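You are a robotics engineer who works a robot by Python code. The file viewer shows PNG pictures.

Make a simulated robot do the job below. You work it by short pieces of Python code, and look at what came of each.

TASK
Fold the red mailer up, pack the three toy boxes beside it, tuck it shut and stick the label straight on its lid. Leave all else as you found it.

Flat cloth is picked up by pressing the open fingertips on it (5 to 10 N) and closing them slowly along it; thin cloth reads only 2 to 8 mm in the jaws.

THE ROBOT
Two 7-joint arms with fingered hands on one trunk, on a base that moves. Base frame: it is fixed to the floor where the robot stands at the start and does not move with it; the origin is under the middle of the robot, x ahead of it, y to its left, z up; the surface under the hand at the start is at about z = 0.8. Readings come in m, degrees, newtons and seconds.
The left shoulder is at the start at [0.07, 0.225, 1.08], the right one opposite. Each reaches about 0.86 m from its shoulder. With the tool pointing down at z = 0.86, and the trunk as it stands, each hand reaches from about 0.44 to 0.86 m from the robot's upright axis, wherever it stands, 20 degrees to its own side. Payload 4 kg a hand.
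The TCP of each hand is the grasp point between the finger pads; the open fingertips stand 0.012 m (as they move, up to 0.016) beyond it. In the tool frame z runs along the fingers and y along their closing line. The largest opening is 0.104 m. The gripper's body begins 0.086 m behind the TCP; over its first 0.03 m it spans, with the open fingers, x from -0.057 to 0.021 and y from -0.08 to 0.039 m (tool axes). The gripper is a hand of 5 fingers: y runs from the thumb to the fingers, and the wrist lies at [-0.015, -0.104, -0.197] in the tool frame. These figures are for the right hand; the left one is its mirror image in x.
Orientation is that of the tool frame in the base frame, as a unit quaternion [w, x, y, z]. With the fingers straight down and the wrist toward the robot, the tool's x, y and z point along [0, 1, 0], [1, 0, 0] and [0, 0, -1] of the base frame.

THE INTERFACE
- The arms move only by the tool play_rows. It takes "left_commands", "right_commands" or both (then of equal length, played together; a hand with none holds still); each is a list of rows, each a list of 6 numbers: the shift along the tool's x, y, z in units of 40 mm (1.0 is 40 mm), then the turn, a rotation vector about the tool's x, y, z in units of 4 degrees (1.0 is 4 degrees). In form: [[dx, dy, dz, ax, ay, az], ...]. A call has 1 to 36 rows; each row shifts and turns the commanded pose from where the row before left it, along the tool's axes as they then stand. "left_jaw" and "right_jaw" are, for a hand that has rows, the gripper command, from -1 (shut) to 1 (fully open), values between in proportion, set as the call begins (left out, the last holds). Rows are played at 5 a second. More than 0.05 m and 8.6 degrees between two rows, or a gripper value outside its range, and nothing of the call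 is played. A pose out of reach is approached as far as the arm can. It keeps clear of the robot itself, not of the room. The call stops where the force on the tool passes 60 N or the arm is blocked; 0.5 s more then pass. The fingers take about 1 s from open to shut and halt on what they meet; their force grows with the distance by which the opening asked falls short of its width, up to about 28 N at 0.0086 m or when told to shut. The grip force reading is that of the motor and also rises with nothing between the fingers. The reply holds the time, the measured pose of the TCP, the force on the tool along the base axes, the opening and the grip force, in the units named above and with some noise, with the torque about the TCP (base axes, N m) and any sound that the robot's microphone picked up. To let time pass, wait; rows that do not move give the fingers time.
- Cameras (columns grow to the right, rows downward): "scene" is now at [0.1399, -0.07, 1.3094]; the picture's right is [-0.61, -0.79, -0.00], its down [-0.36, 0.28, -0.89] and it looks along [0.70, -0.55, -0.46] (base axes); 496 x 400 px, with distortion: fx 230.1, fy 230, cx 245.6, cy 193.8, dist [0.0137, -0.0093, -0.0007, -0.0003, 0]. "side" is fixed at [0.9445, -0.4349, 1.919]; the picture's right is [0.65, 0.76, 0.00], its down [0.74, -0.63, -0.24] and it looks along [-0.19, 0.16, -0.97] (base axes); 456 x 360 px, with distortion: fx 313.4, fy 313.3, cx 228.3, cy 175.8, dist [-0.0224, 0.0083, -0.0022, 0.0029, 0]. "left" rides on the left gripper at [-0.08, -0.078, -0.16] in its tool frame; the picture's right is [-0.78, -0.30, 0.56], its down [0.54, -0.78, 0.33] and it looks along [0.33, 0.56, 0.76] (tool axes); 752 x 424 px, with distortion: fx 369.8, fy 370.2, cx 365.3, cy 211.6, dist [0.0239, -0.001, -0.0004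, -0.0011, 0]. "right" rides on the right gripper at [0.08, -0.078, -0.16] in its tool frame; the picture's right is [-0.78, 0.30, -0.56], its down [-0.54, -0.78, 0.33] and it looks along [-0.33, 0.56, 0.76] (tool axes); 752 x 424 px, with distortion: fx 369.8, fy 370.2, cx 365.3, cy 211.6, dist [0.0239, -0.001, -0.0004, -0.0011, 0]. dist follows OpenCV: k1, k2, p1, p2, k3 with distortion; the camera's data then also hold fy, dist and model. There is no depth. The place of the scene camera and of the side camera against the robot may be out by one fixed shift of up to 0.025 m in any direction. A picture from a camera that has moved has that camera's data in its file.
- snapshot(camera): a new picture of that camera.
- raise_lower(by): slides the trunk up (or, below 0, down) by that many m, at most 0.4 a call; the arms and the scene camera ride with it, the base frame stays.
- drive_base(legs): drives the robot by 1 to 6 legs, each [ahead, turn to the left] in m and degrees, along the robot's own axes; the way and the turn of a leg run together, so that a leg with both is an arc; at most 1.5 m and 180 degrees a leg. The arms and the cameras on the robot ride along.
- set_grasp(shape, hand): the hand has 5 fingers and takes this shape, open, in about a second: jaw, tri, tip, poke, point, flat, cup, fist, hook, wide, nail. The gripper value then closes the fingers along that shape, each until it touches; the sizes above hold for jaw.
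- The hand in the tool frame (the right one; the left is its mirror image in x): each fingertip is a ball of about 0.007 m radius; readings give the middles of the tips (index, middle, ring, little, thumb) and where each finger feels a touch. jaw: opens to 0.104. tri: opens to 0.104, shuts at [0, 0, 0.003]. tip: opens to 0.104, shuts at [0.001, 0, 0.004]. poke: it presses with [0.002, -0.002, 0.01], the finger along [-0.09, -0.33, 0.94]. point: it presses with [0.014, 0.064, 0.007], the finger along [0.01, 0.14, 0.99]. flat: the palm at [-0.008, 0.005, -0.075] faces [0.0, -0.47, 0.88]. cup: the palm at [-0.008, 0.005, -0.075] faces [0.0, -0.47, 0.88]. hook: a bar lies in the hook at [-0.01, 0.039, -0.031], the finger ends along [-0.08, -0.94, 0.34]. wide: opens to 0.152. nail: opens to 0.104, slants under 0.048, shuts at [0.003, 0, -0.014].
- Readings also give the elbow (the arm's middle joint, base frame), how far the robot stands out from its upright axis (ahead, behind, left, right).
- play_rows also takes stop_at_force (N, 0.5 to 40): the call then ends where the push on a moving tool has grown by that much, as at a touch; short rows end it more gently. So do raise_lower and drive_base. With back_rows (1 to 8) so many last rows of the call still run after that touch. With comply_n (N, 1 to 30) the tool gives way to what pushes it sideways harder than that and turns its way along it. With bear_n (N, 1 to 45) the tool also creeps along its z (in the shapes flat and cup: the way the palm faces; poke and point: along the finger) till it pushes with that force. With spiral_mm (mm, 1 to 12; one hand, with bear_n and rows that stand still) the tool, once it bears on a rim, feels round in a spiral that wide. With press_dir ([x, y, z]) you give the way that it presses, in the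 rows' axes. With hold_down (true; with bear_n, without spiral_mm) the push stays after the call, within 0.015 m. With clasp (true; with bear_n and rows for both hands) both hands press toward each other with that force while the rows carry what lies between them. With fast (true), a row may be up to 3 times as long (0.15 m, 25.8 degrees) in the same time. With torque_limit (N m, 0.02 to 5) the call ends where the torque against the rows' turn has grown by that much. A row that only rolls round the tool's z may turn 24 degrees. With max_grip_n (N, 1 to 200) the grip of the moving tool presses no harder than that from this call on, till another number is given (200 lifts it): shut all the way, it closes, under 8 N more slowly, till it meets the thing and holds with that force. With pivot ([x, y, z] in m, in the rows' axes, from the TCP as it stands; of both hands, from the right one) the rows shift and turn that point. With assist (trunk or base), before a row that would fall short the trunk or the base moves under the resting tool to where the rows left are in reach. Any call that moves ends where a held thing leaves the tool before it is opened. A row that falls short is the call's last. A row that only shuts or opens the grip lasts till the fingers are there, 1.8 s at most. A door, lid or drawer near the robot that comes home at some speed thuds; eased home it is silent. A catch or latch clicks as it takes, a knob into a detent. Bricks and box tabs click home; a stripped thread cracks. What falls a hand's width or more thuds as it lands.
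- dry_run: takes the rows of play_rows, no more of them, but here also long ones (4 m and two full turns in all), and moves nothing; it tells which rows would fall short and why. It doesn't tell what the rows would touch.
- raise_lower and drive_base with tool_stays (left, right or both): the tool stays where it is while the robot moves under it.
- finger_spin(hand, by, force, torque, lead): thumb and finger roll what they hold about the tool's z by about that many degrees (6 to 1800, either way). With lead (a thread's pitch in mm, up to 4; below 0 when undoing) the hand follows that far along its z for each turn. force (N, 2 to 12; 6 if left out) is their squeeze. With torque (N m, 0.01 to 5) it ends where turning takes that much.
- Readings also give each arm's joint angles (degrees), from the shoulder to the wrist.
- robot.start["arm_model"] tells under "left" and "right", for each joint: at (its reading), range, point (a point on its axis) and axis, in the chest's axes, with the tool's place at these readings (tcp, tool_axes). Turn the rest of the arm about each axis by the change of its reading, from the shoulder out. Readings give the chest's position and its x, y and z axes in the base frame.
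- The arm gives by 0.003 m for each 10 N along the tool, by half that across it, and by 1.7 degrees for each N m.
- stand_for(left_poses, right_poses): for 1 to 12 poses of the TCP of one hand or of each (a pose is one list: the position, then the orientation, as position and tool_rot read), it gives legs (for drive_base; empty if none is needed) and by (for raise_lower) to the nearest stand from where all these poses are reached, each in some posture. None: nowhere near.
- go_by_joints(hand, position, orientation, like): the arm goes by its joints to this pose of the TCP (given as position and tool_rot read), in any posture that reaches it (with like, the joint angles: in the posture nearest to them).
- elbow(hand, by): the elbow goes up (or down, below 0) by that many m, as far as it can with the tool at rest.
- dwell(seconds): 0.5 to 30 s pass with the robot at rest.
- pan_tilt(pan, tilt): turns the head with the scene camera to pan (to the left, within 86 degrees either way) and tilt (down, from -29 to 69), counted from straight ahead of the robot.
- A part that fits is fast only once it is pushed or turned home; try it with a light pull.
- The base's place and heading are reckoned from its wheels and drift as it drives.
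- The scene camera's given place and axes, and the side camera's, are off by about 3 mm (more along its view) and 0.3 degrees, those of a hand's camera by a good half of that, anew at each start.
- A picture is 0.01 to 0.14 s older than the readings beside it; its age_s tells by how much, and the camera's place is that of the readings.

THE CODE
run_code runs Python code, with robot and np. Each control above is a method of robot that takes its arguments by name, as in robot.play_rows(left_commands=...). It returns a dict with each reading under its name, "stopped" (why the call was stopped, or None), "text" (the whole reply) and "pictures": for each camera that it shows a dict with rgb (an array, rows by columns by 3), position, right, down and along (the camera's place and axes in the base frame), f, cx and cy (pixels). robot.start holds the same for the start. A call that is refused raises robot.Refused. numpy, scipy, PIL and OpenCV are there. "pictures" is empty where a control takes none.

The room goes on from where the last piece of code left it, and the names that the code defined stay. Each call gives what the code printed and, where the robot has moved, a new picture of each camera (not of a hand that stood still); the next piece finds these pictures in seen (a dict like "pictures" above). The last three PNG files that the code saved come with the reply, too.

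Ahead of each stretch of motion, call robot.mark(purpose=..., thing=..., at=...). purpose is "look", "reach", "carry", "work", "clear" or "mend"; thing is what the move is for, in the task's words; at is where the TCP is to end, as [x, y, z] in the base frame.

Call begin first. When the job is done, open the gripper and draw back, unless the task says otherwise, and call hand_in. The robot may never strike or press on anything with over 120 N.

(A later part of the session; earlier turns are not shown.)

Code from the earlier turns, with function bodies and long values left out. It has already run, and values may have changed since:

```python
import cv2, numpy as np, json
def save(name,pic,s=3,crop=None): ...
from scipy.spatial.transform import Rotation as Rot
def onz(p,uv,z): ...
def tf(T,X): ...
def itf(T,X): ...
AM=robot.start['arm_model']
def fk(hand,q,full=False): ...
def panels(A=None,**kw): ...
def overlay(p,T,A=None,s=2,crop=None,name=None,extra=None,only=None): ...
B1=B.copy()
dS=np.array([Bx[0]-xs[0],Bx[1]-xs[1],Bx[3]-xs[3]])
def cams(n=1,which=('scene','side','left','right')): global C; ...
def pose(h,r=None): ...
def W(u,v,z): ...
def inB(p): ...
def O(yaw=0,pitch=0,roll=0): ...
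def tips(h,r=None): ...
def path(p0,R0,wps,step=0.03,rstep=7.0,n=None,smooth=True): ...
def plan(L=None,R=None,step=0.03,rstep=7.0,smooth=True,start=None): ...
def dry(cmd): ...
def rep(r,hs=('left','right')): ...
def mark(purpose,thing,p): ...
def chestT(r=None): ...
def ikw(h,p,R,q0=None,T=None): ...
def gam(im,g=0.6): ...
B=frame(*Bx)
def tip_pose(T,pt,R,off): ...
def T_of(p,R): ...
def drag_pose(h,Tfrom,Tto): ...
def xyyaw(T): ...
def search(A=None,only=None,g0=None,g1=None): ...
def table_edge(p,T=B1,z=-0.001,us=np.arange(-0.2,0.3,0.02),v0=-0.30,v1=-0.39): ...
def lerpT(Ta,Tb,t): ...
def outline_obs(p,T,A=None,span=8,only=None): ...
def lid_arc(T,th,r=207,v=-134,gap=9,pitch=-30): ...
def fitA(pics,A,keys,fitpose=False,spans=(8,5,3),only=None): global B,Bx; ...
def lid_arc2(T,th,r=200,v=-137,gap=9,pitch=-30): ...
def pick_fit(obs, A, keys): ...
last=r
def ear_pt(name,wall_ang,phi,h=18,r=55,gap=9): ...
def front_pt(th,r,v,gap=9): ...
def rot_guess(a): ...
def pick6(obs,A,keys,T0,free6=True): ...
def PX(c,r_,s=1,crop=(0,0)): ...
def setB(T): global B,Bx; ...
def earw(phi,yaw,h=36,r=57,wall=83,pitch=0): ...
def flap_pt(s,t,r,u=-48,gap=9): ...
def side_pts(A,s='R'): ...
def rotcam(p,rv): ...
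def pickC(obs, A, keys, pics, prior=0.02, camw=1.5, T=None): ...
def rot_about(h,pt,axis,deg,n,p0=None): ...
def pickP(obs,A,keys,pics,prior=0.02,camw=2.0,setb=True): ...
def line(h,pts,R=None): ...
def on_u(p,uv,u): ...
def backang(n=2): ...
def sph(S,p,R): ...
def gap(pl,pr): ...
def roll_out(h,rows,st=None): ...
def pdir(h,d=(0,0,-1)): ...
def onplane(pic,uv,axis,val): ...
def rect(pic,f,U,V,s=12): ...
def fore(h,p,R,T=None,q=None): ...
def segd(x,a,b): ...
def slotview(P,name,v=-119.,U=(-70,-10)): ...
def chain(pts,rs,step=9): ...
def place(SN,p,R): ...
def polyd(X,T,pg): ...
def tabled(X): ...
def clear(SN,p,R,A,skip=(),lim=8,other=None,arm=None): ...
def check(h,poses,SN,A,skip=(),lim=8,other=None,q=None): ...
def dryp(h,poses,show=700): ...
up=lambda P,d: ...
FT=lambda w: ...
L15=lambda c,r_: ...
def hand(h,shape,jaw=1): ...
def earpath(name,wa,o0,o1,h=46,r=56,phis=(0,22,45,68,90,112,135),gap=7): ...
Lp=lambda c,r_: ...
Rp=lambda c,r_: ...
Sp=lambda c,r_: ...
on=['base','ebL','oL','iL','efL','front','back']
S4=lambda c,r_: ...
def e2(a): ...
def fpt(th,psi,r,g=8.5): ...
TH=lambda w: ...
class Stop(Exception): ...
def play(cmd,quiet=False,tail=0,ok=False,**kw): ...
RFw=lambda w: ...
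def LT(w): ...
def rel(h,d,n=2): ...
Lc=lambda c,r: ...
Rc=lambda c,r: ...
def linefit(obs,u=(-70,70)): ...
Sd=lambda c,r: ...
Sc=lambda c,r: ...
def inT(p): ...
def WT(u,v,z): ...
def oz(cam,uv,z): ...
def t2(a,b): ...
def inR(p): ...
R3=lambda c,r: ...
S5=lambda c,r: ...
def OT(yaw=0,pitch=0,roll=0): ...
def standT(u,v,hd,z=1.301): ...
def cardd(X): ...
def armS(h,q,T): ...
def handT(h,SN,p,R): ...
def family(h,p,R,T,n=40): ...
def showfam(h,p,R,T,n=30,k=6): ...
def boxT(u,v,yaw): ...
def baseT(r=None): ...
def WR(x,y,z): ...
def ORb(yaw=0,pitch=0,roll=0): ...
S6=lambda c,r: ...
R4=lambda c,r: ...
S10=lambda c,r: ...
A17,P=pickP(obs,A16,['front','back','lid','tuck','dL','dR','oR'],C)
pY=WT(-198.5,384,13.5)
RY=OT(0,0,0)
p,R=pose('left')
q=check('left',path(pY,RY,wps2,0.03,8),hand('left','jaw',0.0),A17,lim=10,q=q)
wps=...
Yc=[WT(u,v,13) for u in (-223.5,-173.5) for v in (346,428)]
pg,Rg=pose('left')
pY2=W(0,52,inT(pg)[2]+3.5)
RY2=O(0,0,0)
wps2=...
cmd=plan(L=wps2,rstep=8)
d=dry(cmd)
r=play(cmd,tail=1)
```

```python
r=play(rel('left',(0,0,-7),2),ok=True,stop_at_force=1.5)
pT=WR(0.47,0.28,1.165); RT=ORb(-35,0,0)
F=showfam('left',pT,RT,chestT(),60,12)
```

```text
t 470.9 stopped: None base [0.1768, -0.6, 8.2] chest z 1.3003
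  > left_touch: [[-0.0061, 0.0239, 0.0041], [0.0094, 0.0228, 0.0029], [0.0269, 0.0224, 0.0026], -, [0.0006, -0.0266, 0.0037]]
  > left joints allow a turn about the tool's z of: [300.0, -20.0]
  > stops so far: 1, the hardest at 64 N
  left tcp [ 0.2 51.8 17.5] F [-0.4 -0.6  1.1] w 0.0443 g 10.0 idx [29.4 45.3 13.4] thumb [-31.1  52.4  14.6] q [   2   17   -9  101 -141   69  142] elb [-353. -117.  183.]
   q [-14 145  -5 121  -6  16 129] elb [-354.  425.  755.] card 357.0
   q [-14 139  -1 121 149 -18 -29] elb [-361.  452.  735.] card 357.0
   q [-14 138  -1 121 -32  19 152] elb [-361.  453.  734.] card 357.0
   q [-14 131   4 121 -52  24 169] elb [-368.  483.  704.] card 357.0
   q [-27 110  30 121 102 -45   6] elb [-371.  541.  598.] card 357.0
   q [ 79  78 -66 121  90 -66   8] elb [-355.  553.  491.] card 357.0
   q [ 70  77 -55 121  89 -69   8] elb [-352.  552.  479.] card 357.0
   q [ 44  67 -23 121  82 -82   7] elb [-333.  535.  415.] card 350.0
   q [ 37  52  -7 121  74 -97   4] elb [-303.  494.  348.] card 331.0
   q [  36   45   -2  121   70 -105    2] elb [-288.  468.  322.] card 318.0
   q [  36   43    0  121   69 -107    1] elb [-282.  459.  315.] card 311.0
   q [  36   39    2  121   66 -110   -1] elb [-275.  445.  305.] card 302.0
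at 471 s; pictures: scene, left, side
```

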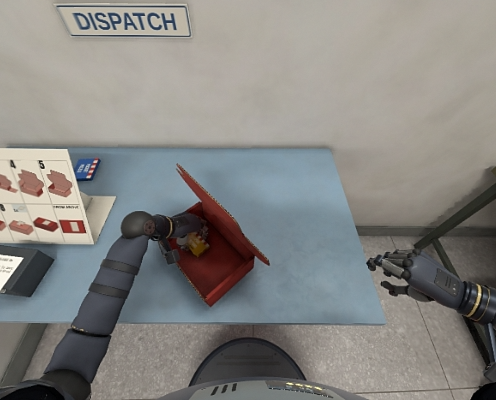

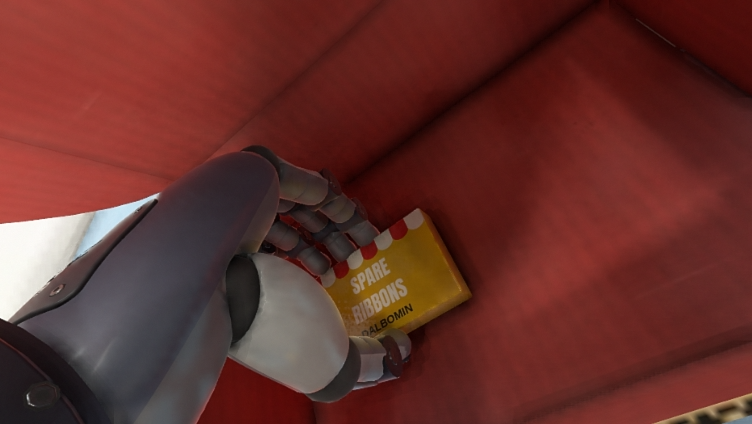

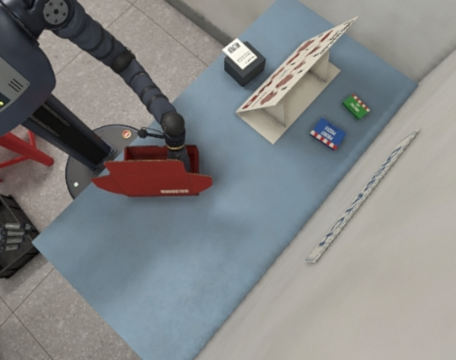

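```python
def swivel(h,p,R,q,T,goal,n=60):
    # move the elbow in the null space toward the wanted height (table mm)
    q=np.array(q,float); pc=itf(T,p); Rc_=T[:3,:3].T@R; rg=np.array(AM[h]['range'])
    for it in range(n):
        t,Rt,pts,axs=fk(h,q,True); el=pts[3]
        Je=np.cross(axs,el-pts)[:,2]*(np.arange(7)<3)
        ez=(0.801+goal/1000)-tf(T,el)[2]
        e=np.r_[pc-t,0.2*Rot.from_matrix(Rc_@Rt.T).as_rotvec(),0.3*ez]
        J=np.vstack([np.cross(axs,t-pts).T,0.2*axs.T,0.3*Je])
        dq=J.T@np.linalg.solve(J@J.T+2e-4*np.eye(7),e); m=np.abs(dq).max()
        if m>0.12: dq*=0.12/m
        q=np.clip(q+np.degrees(dq),rg[:,0]+2,rg[:,1]-2)
    t,Rt=fk(h,q); return q,np.linalg.norm(t-pc)*1000
T0=chestT(); qn=np.array(last['left_joint angles'])
for pos,o in (((0.50,0.26,1.16),(-70,10,0)),((0.50,0.26,1.16),(-60,25,0)),((0.52,0.28,1.16),(-50,30,0)),((0.52,0.28,1.17),(-50,0,15))):
    for g in (400,440):
        q,e=swivel('left',WR(*pos),ORb(*o),[50,70,-50,110,-90,60,140],T0,g); X,r,P=armS('left',q,T0); print(pos,o,g,q.round(),round(e,1),'elb',P[3].round(),'wr',P[5].round())
```

```text
(0.5, 0.26, 1.16) (-70, 10, 0) 400 [ 49.  61. -28. 103. -75.  80. 143.] 0.0 elb [-302.  517.  400.] wr [-45. 406. 535.]
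(0.5, 0.26, 1.16) (-70, 10, 0) 440 [ 60.  67. -45. 103. -68.  72. 140.] 0.0 elb [-312.  533.  440.] wr [-45. 406. 535.]
(0.5, 0.26, 1.16) (-60, 25, 0) 400 [ 29.  69. -17. 109. -67.  57. 140.] 0.0 elb [-365.  540.  400.] wr [-89. 433. 494.]
(0.5, 0.26, 1.16) (-60, 25, 0) 440 [ 39.  76. -33. 109. -59.  50. 136.] 0.0 elb [-371.  551.  440.] wr [-89. 433. 494.]
(0.52, 0.28, 1.16) (-50, 30, 0) 400 [ 18.  71.  -9. 111. -69.  46. 143.] 0.0 elb [-387.  544.  400.] wr [-103.  446.  478.]
(0.52, 0.28, 1.16) (-50, 30, 0) 440 [ 26.  78. -23. 111. -60.  39. 138.] 0.0 elb [-391.  555.  440.] wr [-103.  446.  478.]
(0.52, 0.28, 1.17) (-50, 0, 15) 400 [  50.   59.  -27.  116. -105.   83.  167.] 0.0 elb [-293.  513.  400.] wr [-87. 348. 563.]
(0.52, 0.28, 1.17) (-50, 0, 15) 440 [  60.   66.  -42.  116. -101.   75.  169.] 0.0 elb [-306.  530.  440.] wr [-87. 348. 563.]
at 471 s; pictures: none, as the robot has not moved
```

```python
def boxd(Xt,A,skip=()):
    Xb=itf(B,tf(B1,Xt/1000))*1000
    return np.min([polyd(Xb,T,pg) for k,(T,pg) in panels(A).items() if k not in skip],0)
def cfgclear(h,q,T,SN,A,extra=None):
    X,r,P=armS(h,q,T); t,R=fk(h,q); Xh,rh,N=handT(h,SN,tf(T,t),T[:3,:3]@R)
    Xa=np.r_[X,Xh]; ra=np.r_[r,rh]; Na=np.r_[['upper']*8,['fore']*8,N]
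    db=boxd(Xa,A)-ra; dc=cardd(Xa)-ra
    return f"tcp {inT(tf(T,t)).round()} elb {P[3].round()} box {db.min():.0f}/{Na[db.argmin()]} card {dc.min():.0f}/{Na[dc.argmin()]}"
def jsim(h,q0,q1,T,SN,A,n=8):
    for k in np.linspace(0,1,n+1): print('  ',round(k,2),cfgclear(h,np.array(q0)+(np.array(q1)-np.array(q0))*k,T,SN,A))
qT,_=swivel('left',WR(0.50,0.26,1.16),ORb(-70,10,0),[50,70,-50,110,-90,60,140],T0,440)
SNo=hand('left','jaw',1)
for pt in ((-50,55,130),(-70,60,125)):
    q1,e1,e2=ikw('left',W(*pt),O(0,0,0)); print(q1.round()); jsim('left',q1,qT,T0,SNo,A17)
print('drive')
A_=np.array([-395,590.]); S0=np.array([-509,8.]); d=A_-S0; hd=np.degrees(np.arctan2(d[1],d[0]))-180; print(hd,np.linalg.norm(d))
qR=last['right_joint angles']; SNr=hand('right','nail',-0.25)
for (u,v,h_) in [(*S0,x) for x in np.linspace(0,hd,6)]+[(*(S0+d*k),hd) for k in np.linspace(0.2,1,5)]+[(*A_,x) for x in np.linspace(hd,-54,4)[1:]]:
    T=standT(u,v,h_); col=itf(B1,tf(T,np.array([[-.06,.05,0],[-.077,.078,0],[-.145,.078,0],[-.16,.05,0],[-.077,-.078,0]])))[:,0].max()*1000
    print(round(u),round(v),round(h_),'col gap',round(-266-col),cfgclear('left',qT,T,SNo,A17),'|',cfgclear('right',qR,T,SNr,A17))
```

```text
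[   1.   24.   -1.  120. -134.   86.  151.]
   0.0 tcp [-76. 223. 130.] elb [-413.  366.  197.] box 44/lit card 265/thumb
   0.12 tcp [-54. 207. 160.] elb [-378.  392.  216.] box 6/lit card 264/wrist
   0.25 tcp [-40. 198. 188.] elb [-347.  418.  241.] box -11/mid card 260/wrist
   0.38 tcp [-30. 197. 214.] elb [-322.  442.  271.] box -12/mid card 258/wrist
   0.5 tcp [-23. 202. 240.] elb [-305.  464.  304.] box -7/idx card 257/fore
   0.62 tcp [-18. 214. 267.] elb [-295.  484.  339.] box 1/idx card 257/fore
   0.75 tcp [-14. 230. 295.] elb [-293.  503.  375.] box -1/idx card 249/thumb
   0.88 tcp [-12. 250. 326.] elb [-299.  519.  409.] box 23/idx card 240/thumb
   1.0 tcp [-11. 272. 359.] elb [-312.  533.  440.] box 64/idx card 234/thumb
[  -2.   26.    2.  120. -131.   85.  149.]
   0.0 tcp [-86. 241. 125.] elb [-429.  378.  202.] box 46/ring card 252/thumb
   0.12 tcp [-62. 221. 156.] elb [-391.  403.  219.] box 22/lit card 257/wrist
   0.25 tcp [-45. 210. 185.] elb [-358.  426.  243.] box -7/lit card 254/wrist
   0.38 tcp [-34. 206. 212.] elb [-331.  448.  272.] box -12/ring card 252/wrist
   0.5 tcp [-26. 209. 239.] elb [-312.  469.  305.] box -11/idx card 252/wrist
   0.62 tcp [-20. 218. 267.] elb [-300.  488.  340.] box -4/idx card 255/fore
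   0.75 tcp [-16. 232. 295.] elb [-296.  505.  375.] box -4/idx card 248/thumb
   0.88 tcp [-13. 251. 326.] elb [-301.  520.  409.] box 23/idx card 240/thumb
   1.0 tcp [-11. 272. 359.] elb [-312.  533.  440.] box 64/idx card 234/thumb
drive
-101.08256946302964 593.0598620712752
-509 8 0 col gap 303 tcp [-12. 268. 360.] elb [-310.  532.  441.] box 63/idx card 237/thumb | tcp [-204. -250.  183.] elb [-615. -448.  342.] box 204/idx card 768/idx
-509 8 -20 col gap 282 tcp [ 47.  80. 360.] elb [-142.  431.  441.] box 73/thumb card 260/upper | tcp [-312. -339.  183.] elb [-766. -383.  342.] box 320/idx card 886/idx
-509 8 -40 col gap 251 tcp [  38. -116.  360.] elb [-18. 278. 441.] box 115/fore card 264/upper | tcp [-444. -386.  183.] elb [-885. -270.  342.] box 427/idx card 970/upper
-509 8 -61 col gap 213 tcp [ -39. -298.  360.] elb [ 45.  92. 441.] box 110/upper card 406/upper | tcp [-584. -384.  183.] elb [-958. -123.  342.] box 522/idx card 984/upper
-509 8 -81 col gap 178 tcp [-174. -441.  360.] elb [  40. -105.  441.] box 161/upper card 588/upper | tcp [-715. -334.  183.] elb [-976.   40.  342.] box 572/upper card 976/upper
-509 8 -101 col gap 139 tcp [-349. -529.  360.] elb [ -33. -288.  441.] box 245/upper card 719/upper | tcp [-820. -242.  183.] elb [-936.  199.  342.] box 587/upper card 936/upper
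-486 124 -101 col gap 116 tcp [-327. -413.  360.] elb [ -10. -171.  441.] box 167/upper card 613/upper | tcp [-798. -125.  183.] elb [-913.  316.  342.] box 568/upper card 872/upper
-463 241 -101 col gap 93 tcp [-304. -297.  360.] elb [ 13. -55. 441.] box 120/upper card 509/upper | tcp [-775.   -9.  183.] elb [-890.  432.  342.] box 556/idx card 811/upper
-441 357 -101 col gap 70 tcp [-281. -180.  360.] elb [ 35.  62. 441.] box 106/upper card 407/upper | tcp [-752.  108.  183.] elb [-868.  548.  342.] box 515/idx card 759/upper
-418 474 -101 col gap 47 tcp [-258.  -64.  360.] elb [ 58. 178. 441.] box 98/upper card 309/upper | tcp [-729.  224.  183.] elb [-845.  665.  342.] box 499/idx card 722/upper
-395 590 -101 col gap 25 tcp [-235.   53.  360.] elb [ 81. 294. 441.] box 59/thumb card 220/upper | tcp [-706.  340.  183.] elb [-822.  781.  342.] box 510/idx card 693/idx
-395 590 -85 col gap 57 tcp [-96. 116. 360.] elb [143. 434. 441.] box 39/thumb card 144/upper | tcp [-627.  265.  183.] elb [-858.  659.  342.] box 413/idx card 643/idx
-395 590 -70 col gap 83 tcp [ 21. 214. 360.] elb [165. 586. 441.] box 58/mid card 136/upper | tcp [-531.  215.  183.] elb [-859.  531.  342.] box 314/idx card 583/idx
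-395 590 -54 col gap 111 tcp [107. 341. 360.] elb [146. 737. 441.] box 127/mid card 132/upper | tcp [-424.  192.  183.] elb [-826.  408.  342.] box 224/idx card 514/idx
at 471 s; pictures: none, as the robot has not moved
```

```python
for pos,o,g,pt in (((0.43,0.38,1.17),(-62,10,0),440,(-80,105,128)),((0.45,0.38,1.17),(-60,10,0),430,(-75,85,125))):
    qT,e=swivel('left',WR(*pos),ORb(*o),[50,70,-50,110,-90,60,140],T0,g); print(qT.round(),e)
    q1,e1,e2=ikw('left',W(*pt),O(0,0,0)); print(q1.round()); jsim('left',q1,qT,T0,SNo,A17,6)
    A_=np.array([-412,600.]); d=A_-S0; hd=np.degrees(np.arctan2(d[1],d[0]))-180; print(hd,np.linalg.norm(d))
    for (u,v,h_) in [(*S0,x) for x in (-15,-30,-45,-60)]+[(*(S0+d*k),hd) for k in (0.7,1)]+[(*A_,x) for x in (-90,-80,-70,-52)]:
        print('  ',round(u),round(v),round(h_),cfgclear('left',qT,standT(u,v,h_),SNo,A17))
```

```text
[ -2.  79.  20. 105. -62.  78. 133.] 1.1102230246251565e-13
[   2.   33.    2.  113. -124.   81.  147.]
   0.0 tcp [-60. 279. 128.] elb [-410.  412.  222.] box 35/mid card 208/thumb
   0.17 tcp [-66. 313. 151.] elb [-414.  448.  249.] box 58/mid card 187/thumb
   0.33 tcp [-70. 343. 182.] elb [-418.  480.  280.] box 91/idx card 175/lit
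   0.5 tcp [-74. 367. 220.] elb [-421.  508.  316.] box 130/idx card 172/lit
   0.67 tcp [-77. 384. 265.] elb [-423.  530.  355.] box 140/idx card 176/lit
   0.83 tcp [-79. 392. 315.] elb [-424.  547.  396.] box 152/idx card 191/lit
   1.0 tcp [-82. 392. 369.] elb [-424.  558.  440.] box 170/idx card 223/lit
-99.30530484414724 599.8941573311079
   -509 8 -15 tcp [  2. 265. 370.] elb [-283.  517.  441.] box 71/idx card 231/thumb
   -509 8 -30 tcp [ 51. 124. 370.] elb [-159.  441.  441.] box 67/thumb card 264/fore
   -509 8 -45 tcp [ 62. -25. 370.] elb [-59. 335. 441.] box 142/fore card 244/upper
   -509 8 -60 tcp [  34. -172.  370.] elb [ 11. 208. 441.] box 89/upper card 310/upper
   -441 422 -99 tcp [-135.  -60.  370.] elb [ 88. 248. 441.] box 115/upper card 265/upper
   -412 600 -99 tcp [-106.  117.  370.] elb [117. 425. 441.] box 49/thumb card 146/upper
   -412 600 -90 tcp [-32. 173. 370.] elb [138. 513. 441.] box 53/thumb card 130/upper
   -412 600 -80 tcp [ 36. 246. 370.] elb [145. 610. 441.] box 69/mid card 132/upper
   -412 600 -70 tcp [ 91. 329. 370.] elb [134. 706. 441.] box 117/mid card 130/upper
   -412 600 -52 tcp [150. 498. 370.] elb [ 75. 870. 441.] box 267/mid card 112/thumb
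[ 13.  76.   7. 103. -65.  79. 135.] 2.1677797545656836e-13
[   0.   30.    2.  116. -127.   83.  148.]
   0.0 tcp [-72. 261. 125.] elb [-419.  396.  213.] box 36/ring card 228/thumb
   0.17 tcp [-67. 289. 149.] elb [-409.  434.  238.] box 56/mid card 205/thumb
   0.33 tcp [-62. 316. 180.] elb [-403.  468.  270.] box 89/mid card 189/thumb
   0.5 tcp [-60. 340. 218.] elb [-398.  498.  305.] box 101/idx card 181/thumb
   0.67 tcp [-58. 362. 262.] elb [-397.  522.  344.] box 112/idx card 183/thumb
   0.83 tcp [-59. 380. 313.] elb [-399.  541.  386.] box 133/idx card 188/lit
   1.0 tcp [-62. 392. 369.] elb [-405.  555.  430.] box 163/idx card 211/lit
-99.30530484414724 599.8941573311079
   -509 8 -15 tcp [ 21. 259. 370.] elb [-265.  508.  431.] box 75/idx card 228/thumb
   -509 8 -30 tcp [ 68. 114. 370.] elb [-144.  428.  431.] box 78/thumb card 255/fore
   -509 8 -45 tcp [ 76. -39. 370.] elb [-48. 319. 431.] box 129/fore card 243/upper
   -509 8 -60 tcp [  44. -189.  370.] elb [ 17. 189. 431.] box 79/upper card 319/upper
   -441 422 -99 tcp [-138.  -80.  370.] elb [ 81. 229. 431.] box 101/upper card 275/upper
   -412 600 -99 tcp [-109.   97.  370.] elb [110. 407. 431.] box 50/thumb card 145/upper
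   -412 600 -90 tcp [-32. 153. 370.] elb [134. 494. 431.] box 52/thumb card 120/upper
   -412 600 -80 tcp [ 40. 226. 370.] elb [144. 590. 431.] box 68/mid card 122/upper
   -412 600 -70 tcp [ 98. 310. 370.] elb [138. 687. 431.] box 109/mid card 120/upper
   -412 600 -52 tcp [163. 482. 370.] elb [ 84. 853. 431.] box 258/mid card 118/upper
at 471 s; pictures: none, as the robot has not moved
```

```python
pT=WR(0.45,0.38,1.17); RT=ORb(-60,10,0)
mark('clear','yellow toy box',pT)
cmd=plan(L=[(W(-3,52,70),O(0,0,0)),(W(-22,58,108),O(0,0,0)),(W(-75,85,127),O(0,0,0))])
cmd['left_commands']=[[0]*6]*2+cmd['left_commands']
r=play(cmd,left_jaw=0.25)
def quat(R): x,y,z,w=Rot.from_matrix(R).as_quat(); return [float(w),float(x),float(y),float(z)]
r=robot.go_by_joints(hand='left',position=[float(x) for x in pT],orientation=quat(RT),like=[float(x) for x in qT]); rep(r,('left',)); print('elb',inT(r['left_elbow']))
cams(8)
C0=dict(C)
overlay(C['scene'],B,A17,4,(110,130,330,330),'a.png',only=on)
```

```text
t 473.9 stopped: None base [0.1768, -0.6, 8.2] chest z 1.3003
  > left joints allow a turn about the tool's z of: [350.0, -30.0]
  > stops so far: 1, the hardest at 64 N
  left tcp [-76.   82.8 127.9] F [-0.3  0.3  0.1] w 0.0643 g 0.1 idx [-36.5  76.3 124.4] thumb [-116.7   83.1  124.9] q [   0   27    4  117 -128   85  146] elb [-402.  -89.  205.]
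t 476.2 stopped: None base [0.1768, -0.6, 8.2] chest z 1.3024
  > stops so far: 1, the hardest at 64 N
  left tcp [-164.3  181.1  369. ] F [ 0.1 -0.9  0.3] w 0.0643 g 0.1 idx [-127.1  166.2  372.3] thumb [-202.9  190.   359.1] q [ 12  77   7 103 -65  78 135] elb [-520.   41.  436.]
elb [-407.9  556.3  436.1]
at 476 s; pictures: scene, left, side, a.png
```

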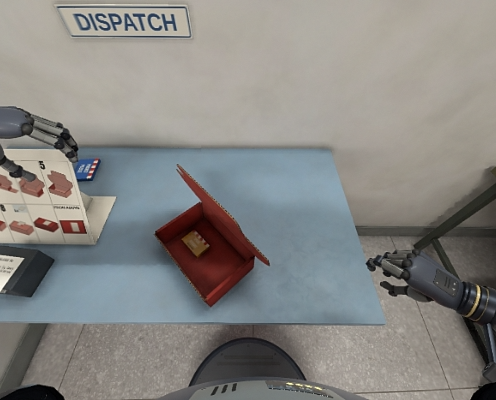

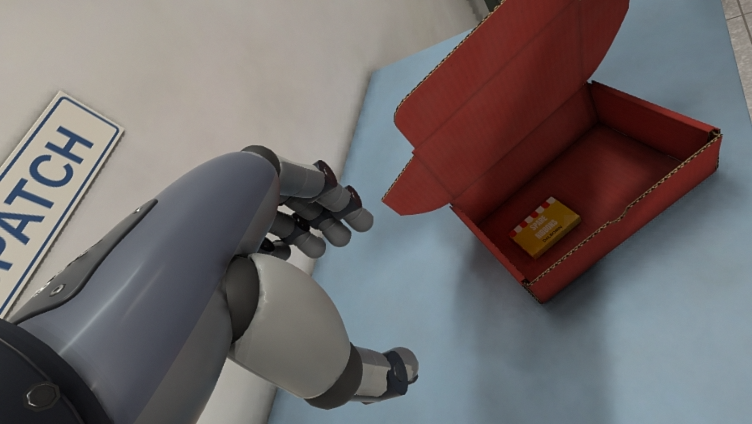

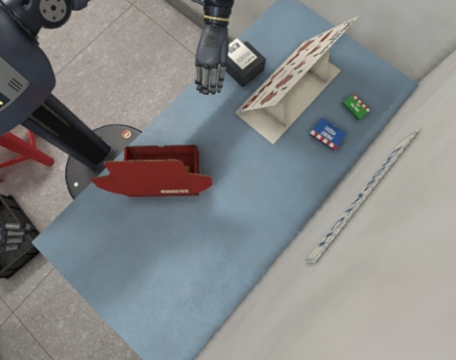

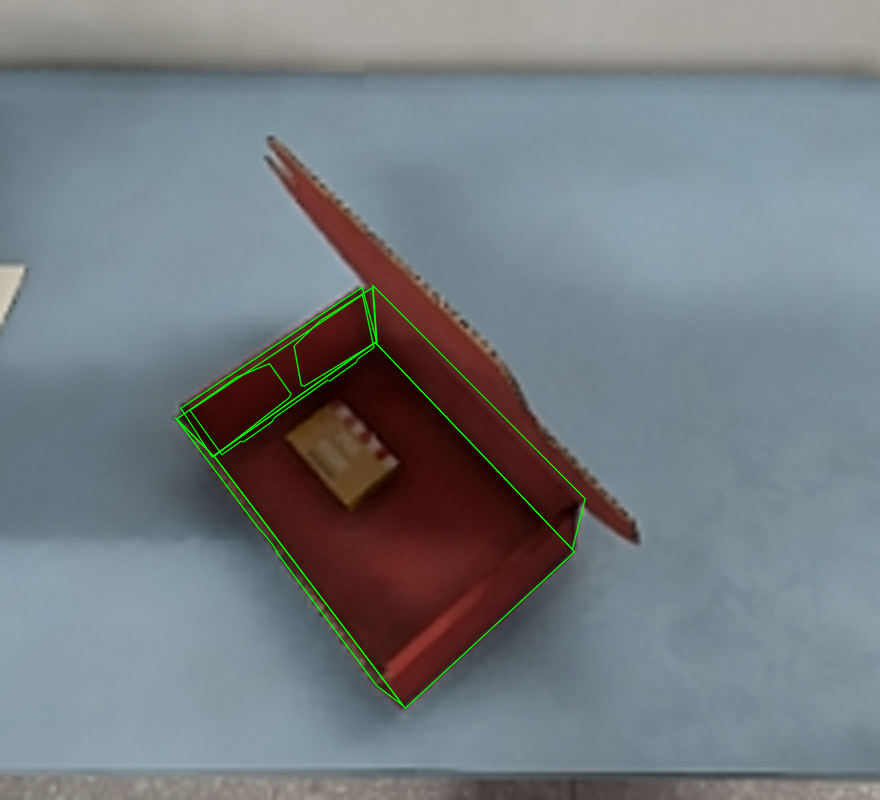

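```python
save('a.png',gam(C['left']['rgb'],0.65),3.5,(370,0,740,320))
save('b.png',gam(C['side']['rgb'],0.65),8,(85,135,225,210))
save('c.png',gam(C['scene']['rgb'],0.7),6,(140,150,290,320))
```

```text
at 476 s; pictures: a.png, b.png, c.png
```

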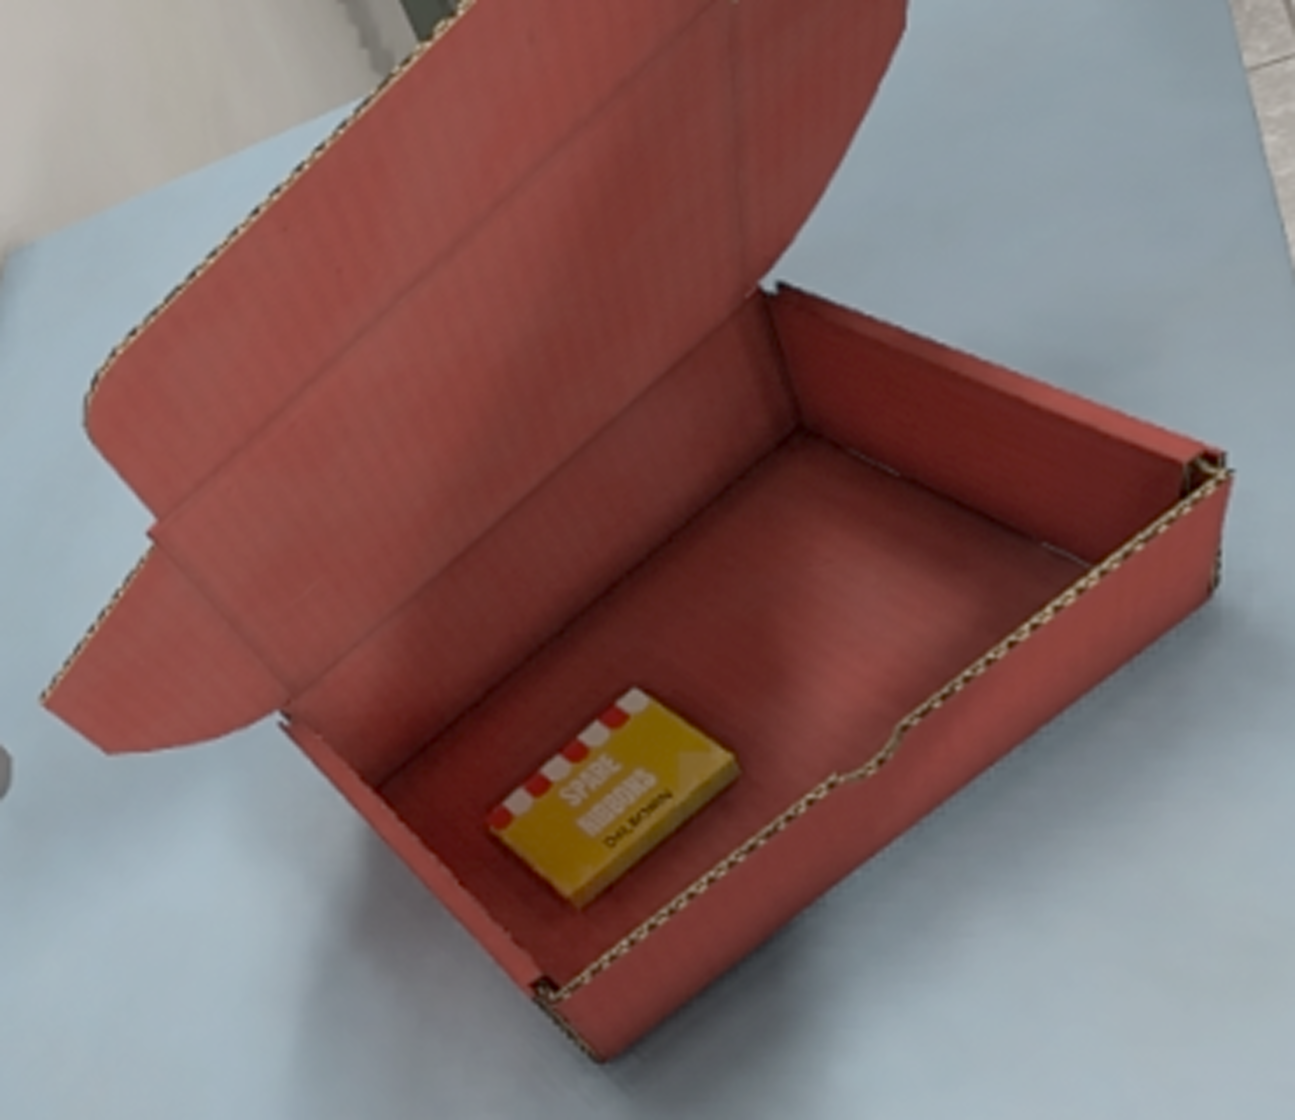

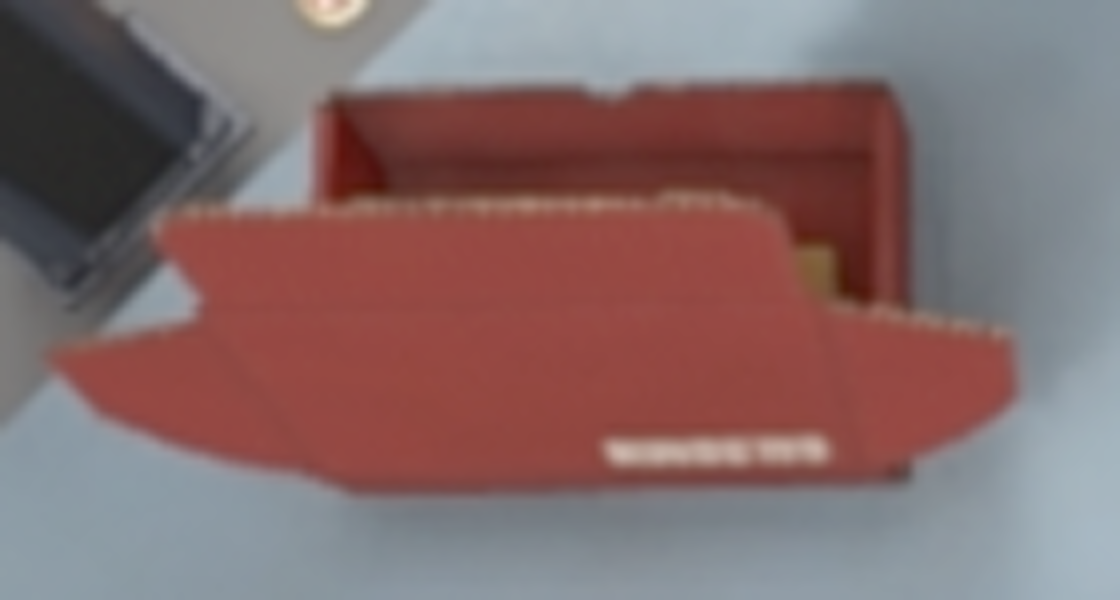

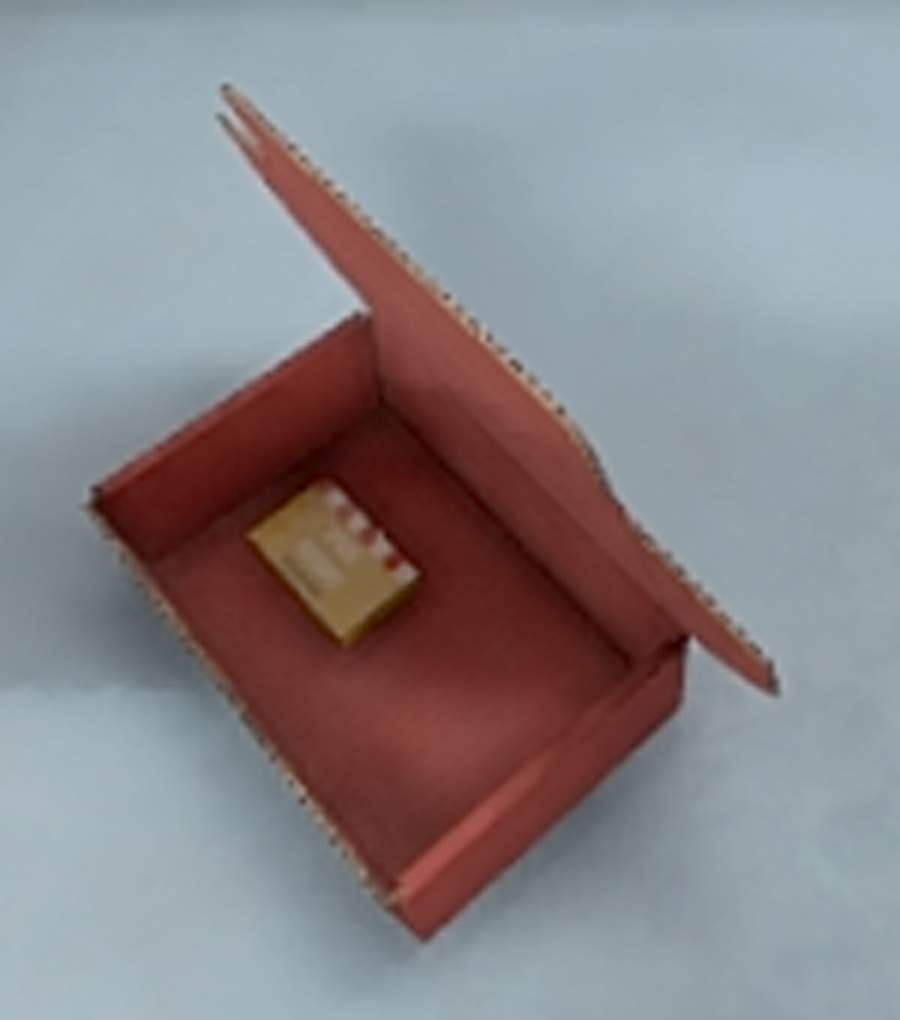

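```python
La=lambda c,r:PX(c,r,3.5,(370,0)); Sb=lambda c,r:PX(c,r,8,(85,135))
obs=[('scene','front',-77.5,123,S6(87,507)),('scene','front',-77.5,-123,S6(388,899)),('scene','oR',-80.5,0,S6(426,941)),('scene','oR',80.5,0,S6(682,708)),('scene','oR',80.5,-80,S6(688,638)),
('scene','dR',126,-68,S6(778,692)),('scene','dL',126,68,S6(219,117)),('scene','oL',80.5,80,S6(358,314)),
('left','oL',-80.5,0,La(600,1062)),('left','oR',-80.5,0,La(1217,590)),('left','front',-77.5,-123,La(1230,472)),('left','front',-77.5,123,La(548,1000)),('left','dL',126,68,La(43,700)),('left','lid',155.5,114.5,La(149,534)),('left','oR',80.5,-80,La(780,283)),('left','oL',80.5,80,La(278,722)),('left','lid',0,114.5,La(288,703)),
('side','dR',126,-68,Sb(48,358)),('side','dL',126,68,Sb(1012,335)),('side','front',-77.5,123,Sb(885,80)),('side','front',-77.5,-123,Sb(328,97))]
A18,P=pickP(obs,A17,['front','back','lid','dL','dR'],C)
print(np.degrees(np.arctan2(*(B1[:3,:3].T@B[:3,0])[1::-1])))
overlay(P['left'],B,A18,3.5,(370,0,740,320),'a.png',only=['lid','tuck','dL','dR','front','back','sL','sR'])
BinT=np.linalg.inv(B1)@B
print('yellow',[inB(onz(P['left'],La(*p),0.801+0.0155)) for p in [(636,686),(733,757),(575,892),(485,822)]])
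```

```text
{'front': 85.7, 'back': 82.8, 'lid': 20.6, 'dL': -0.1, 'dR': -0.2} shift [-0.   0.9 -0.4] B1 [-81.6 149.2] cam [-0.12  0.31 -0.08] res [ 0.  -1.1 -0.5  0.6 -0.8  0.4 -0.  -0.3 -0.3  0.6 -2.5 -5.7 -0.  -0.6
  1.  -0.8  1.   0.9 -1.1  2.5 -0.7 -0.2  1.4  0.1 -0.1  0.2  0.6 -0.6
 -1.4 -0.4  0.7 -0.8  1.1 -2.7 -0.7 -0.6 -0.8 -0.2 -0.3  0.7 -0.5  0. ]
-47.25896486461027
yellow [array([23.9, 11.9, 15.5]), array([-26. ,  11.4,  15.5]), array([-28.4,  88.1,  15.5]), array([20.3, 92.8, 15.5])]
at 476 s; pictures: a.png
```

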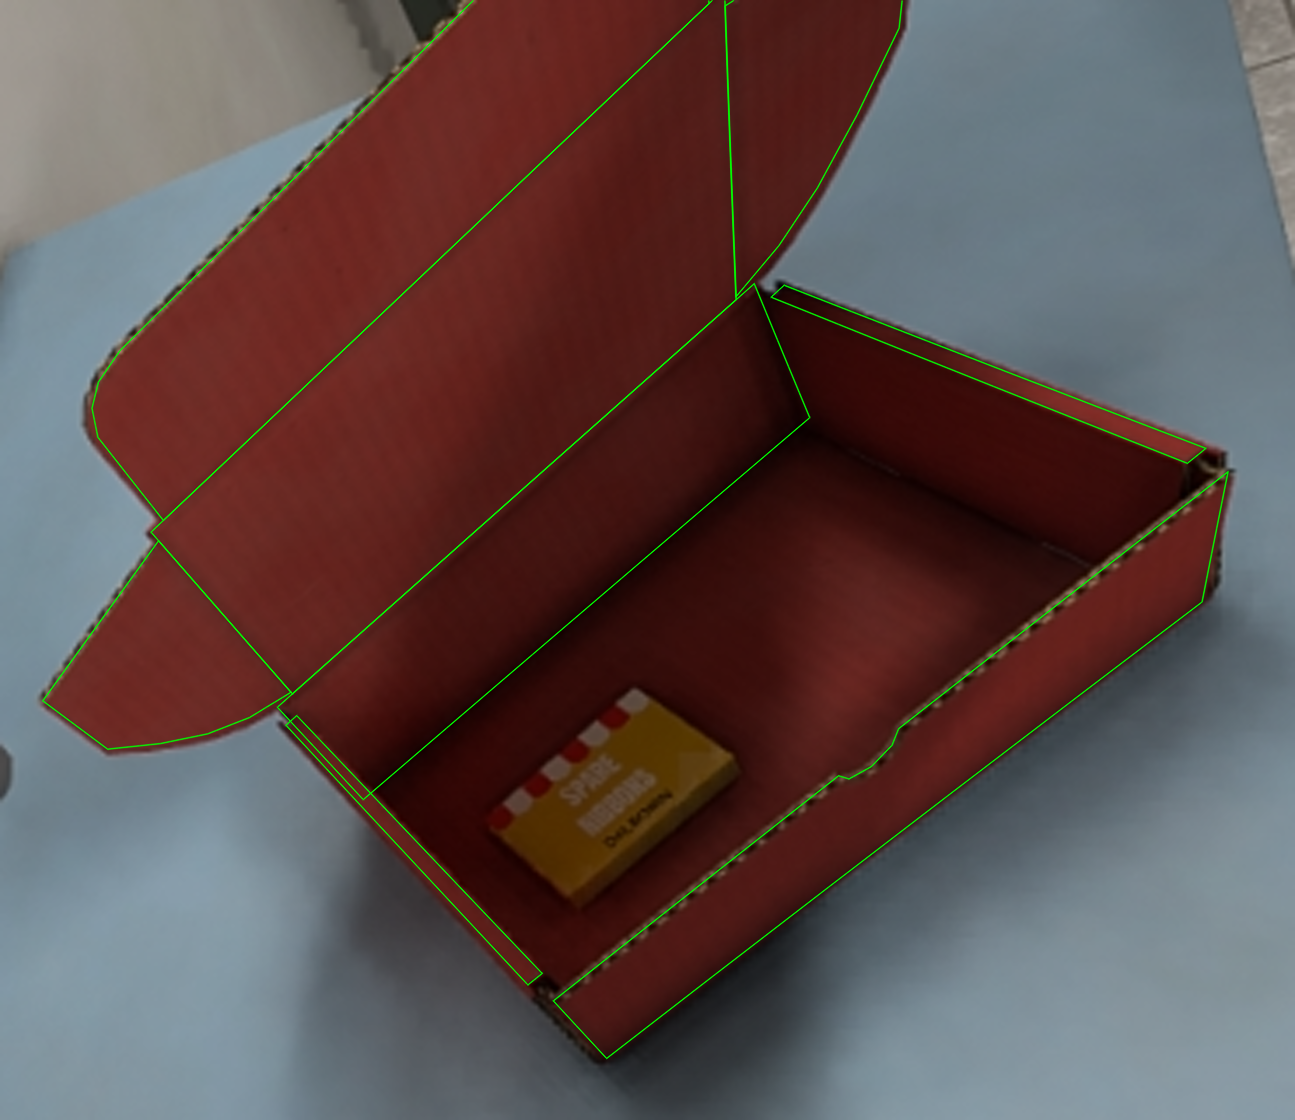

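```python
s0=inT(baseT()[:3,3])[:2]; h0=last['robot x, y, heading'][2]-7.75
d=np.array([-412,600.])-s0; hd=np.degrees(np.arctan2(d[1],d[0]))-180; L_=np.linalg.norm(d)/1000
print(s0,h0,hd,L_)
mark('reach','blue toy box',WT(273,670,15))
r=robot.drive_base(legs=[[0,float(hd-h0)],[-float(L_),0],[0,float(-52-hd)]]); rep(r); print(inT(baseT()[:3,3]),r['robot x, y, heading'][2]-7.75)
cams(8)
overlay(C['scene'],B,A18,2.5,None,'a.png',only=['lid','tuck','dL','dR','front','back','sL','sR'],extra=[WT(101.6,509,262),WT(142.6,508.2,0),WT(-48,511,0),WT(-266,-341.5,-1),WT(415,-341.5,-1)])
```

```text
[-509.2    8.2] 0.4499999999999993 -99.32725017102136 0.5997291722102569
t 486.5 stopped: None base [0.1754, 0.0042, -41.8] chest z 1.3024
  > stops so far: 1, the hardest at 64 N
  left tcp [-110.7  417.   368.5] F [-0.7  0.8  0.1] w 0.0643 g 0.0 idx [-98.2 379.  371.8] thumb [-128.7  452.3  358.6] q [ 12  77   7 103 -65  78 135] elb [-445.  597.  436.]
  right tcp [-278.7 -213.9  180.9] F [-0.3  0.8  0.1] w 0.0392 g 0.0 idx [-273.8 -203.5  208. ] thumb [-299.4 -236.7  174.3] q [-52  43  25 124 128 -46 -94] elb [-698. -394.  341.]
[-429.1  607.1 -801. ] -49.55
at 486 s; pictures: scene, right, left, side, a.png
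```

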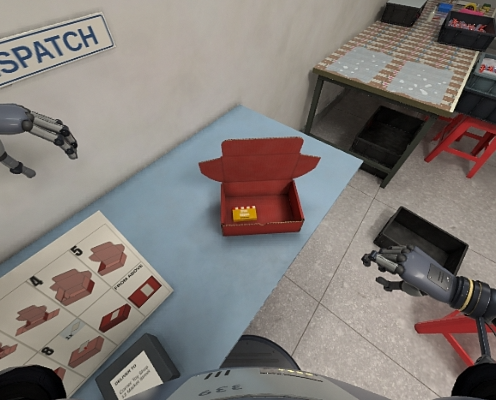

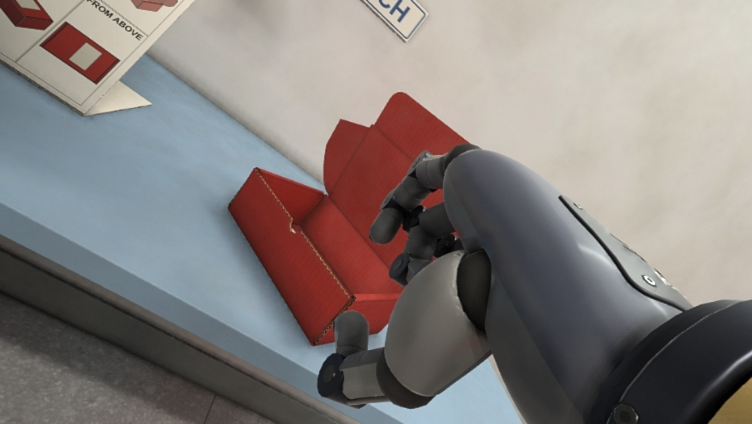

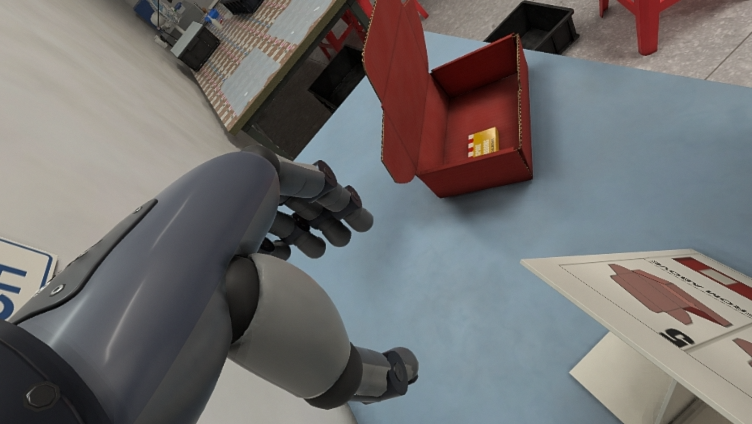

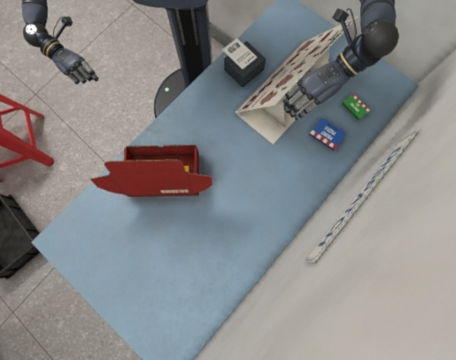

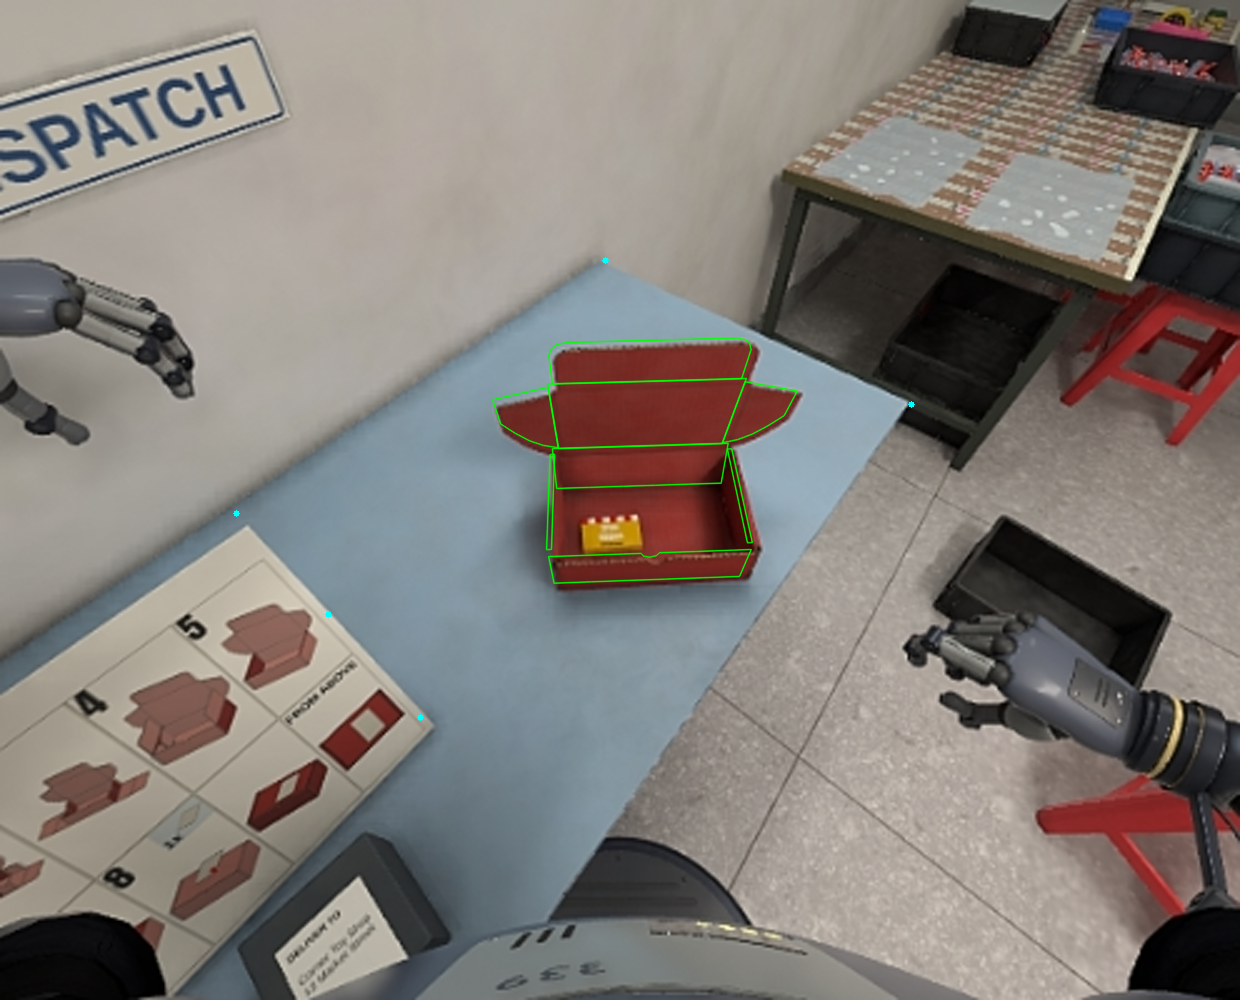

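```python
print(dS)
save('a.png',gam(C['left']['rgb'],0.7),3,(350,0,752,424))
save('b.png',gam(C['right']['rgb'],0.7),3,(60,60,460,380))
save('c.png',gam(C['scene']['rgb'],0.8),4.5,(85,90,375,310))
```

```text
[-0.00638251  0.01535222 -0.00789812]
at 486 s; pictures: a.png, b.png, c.png
```

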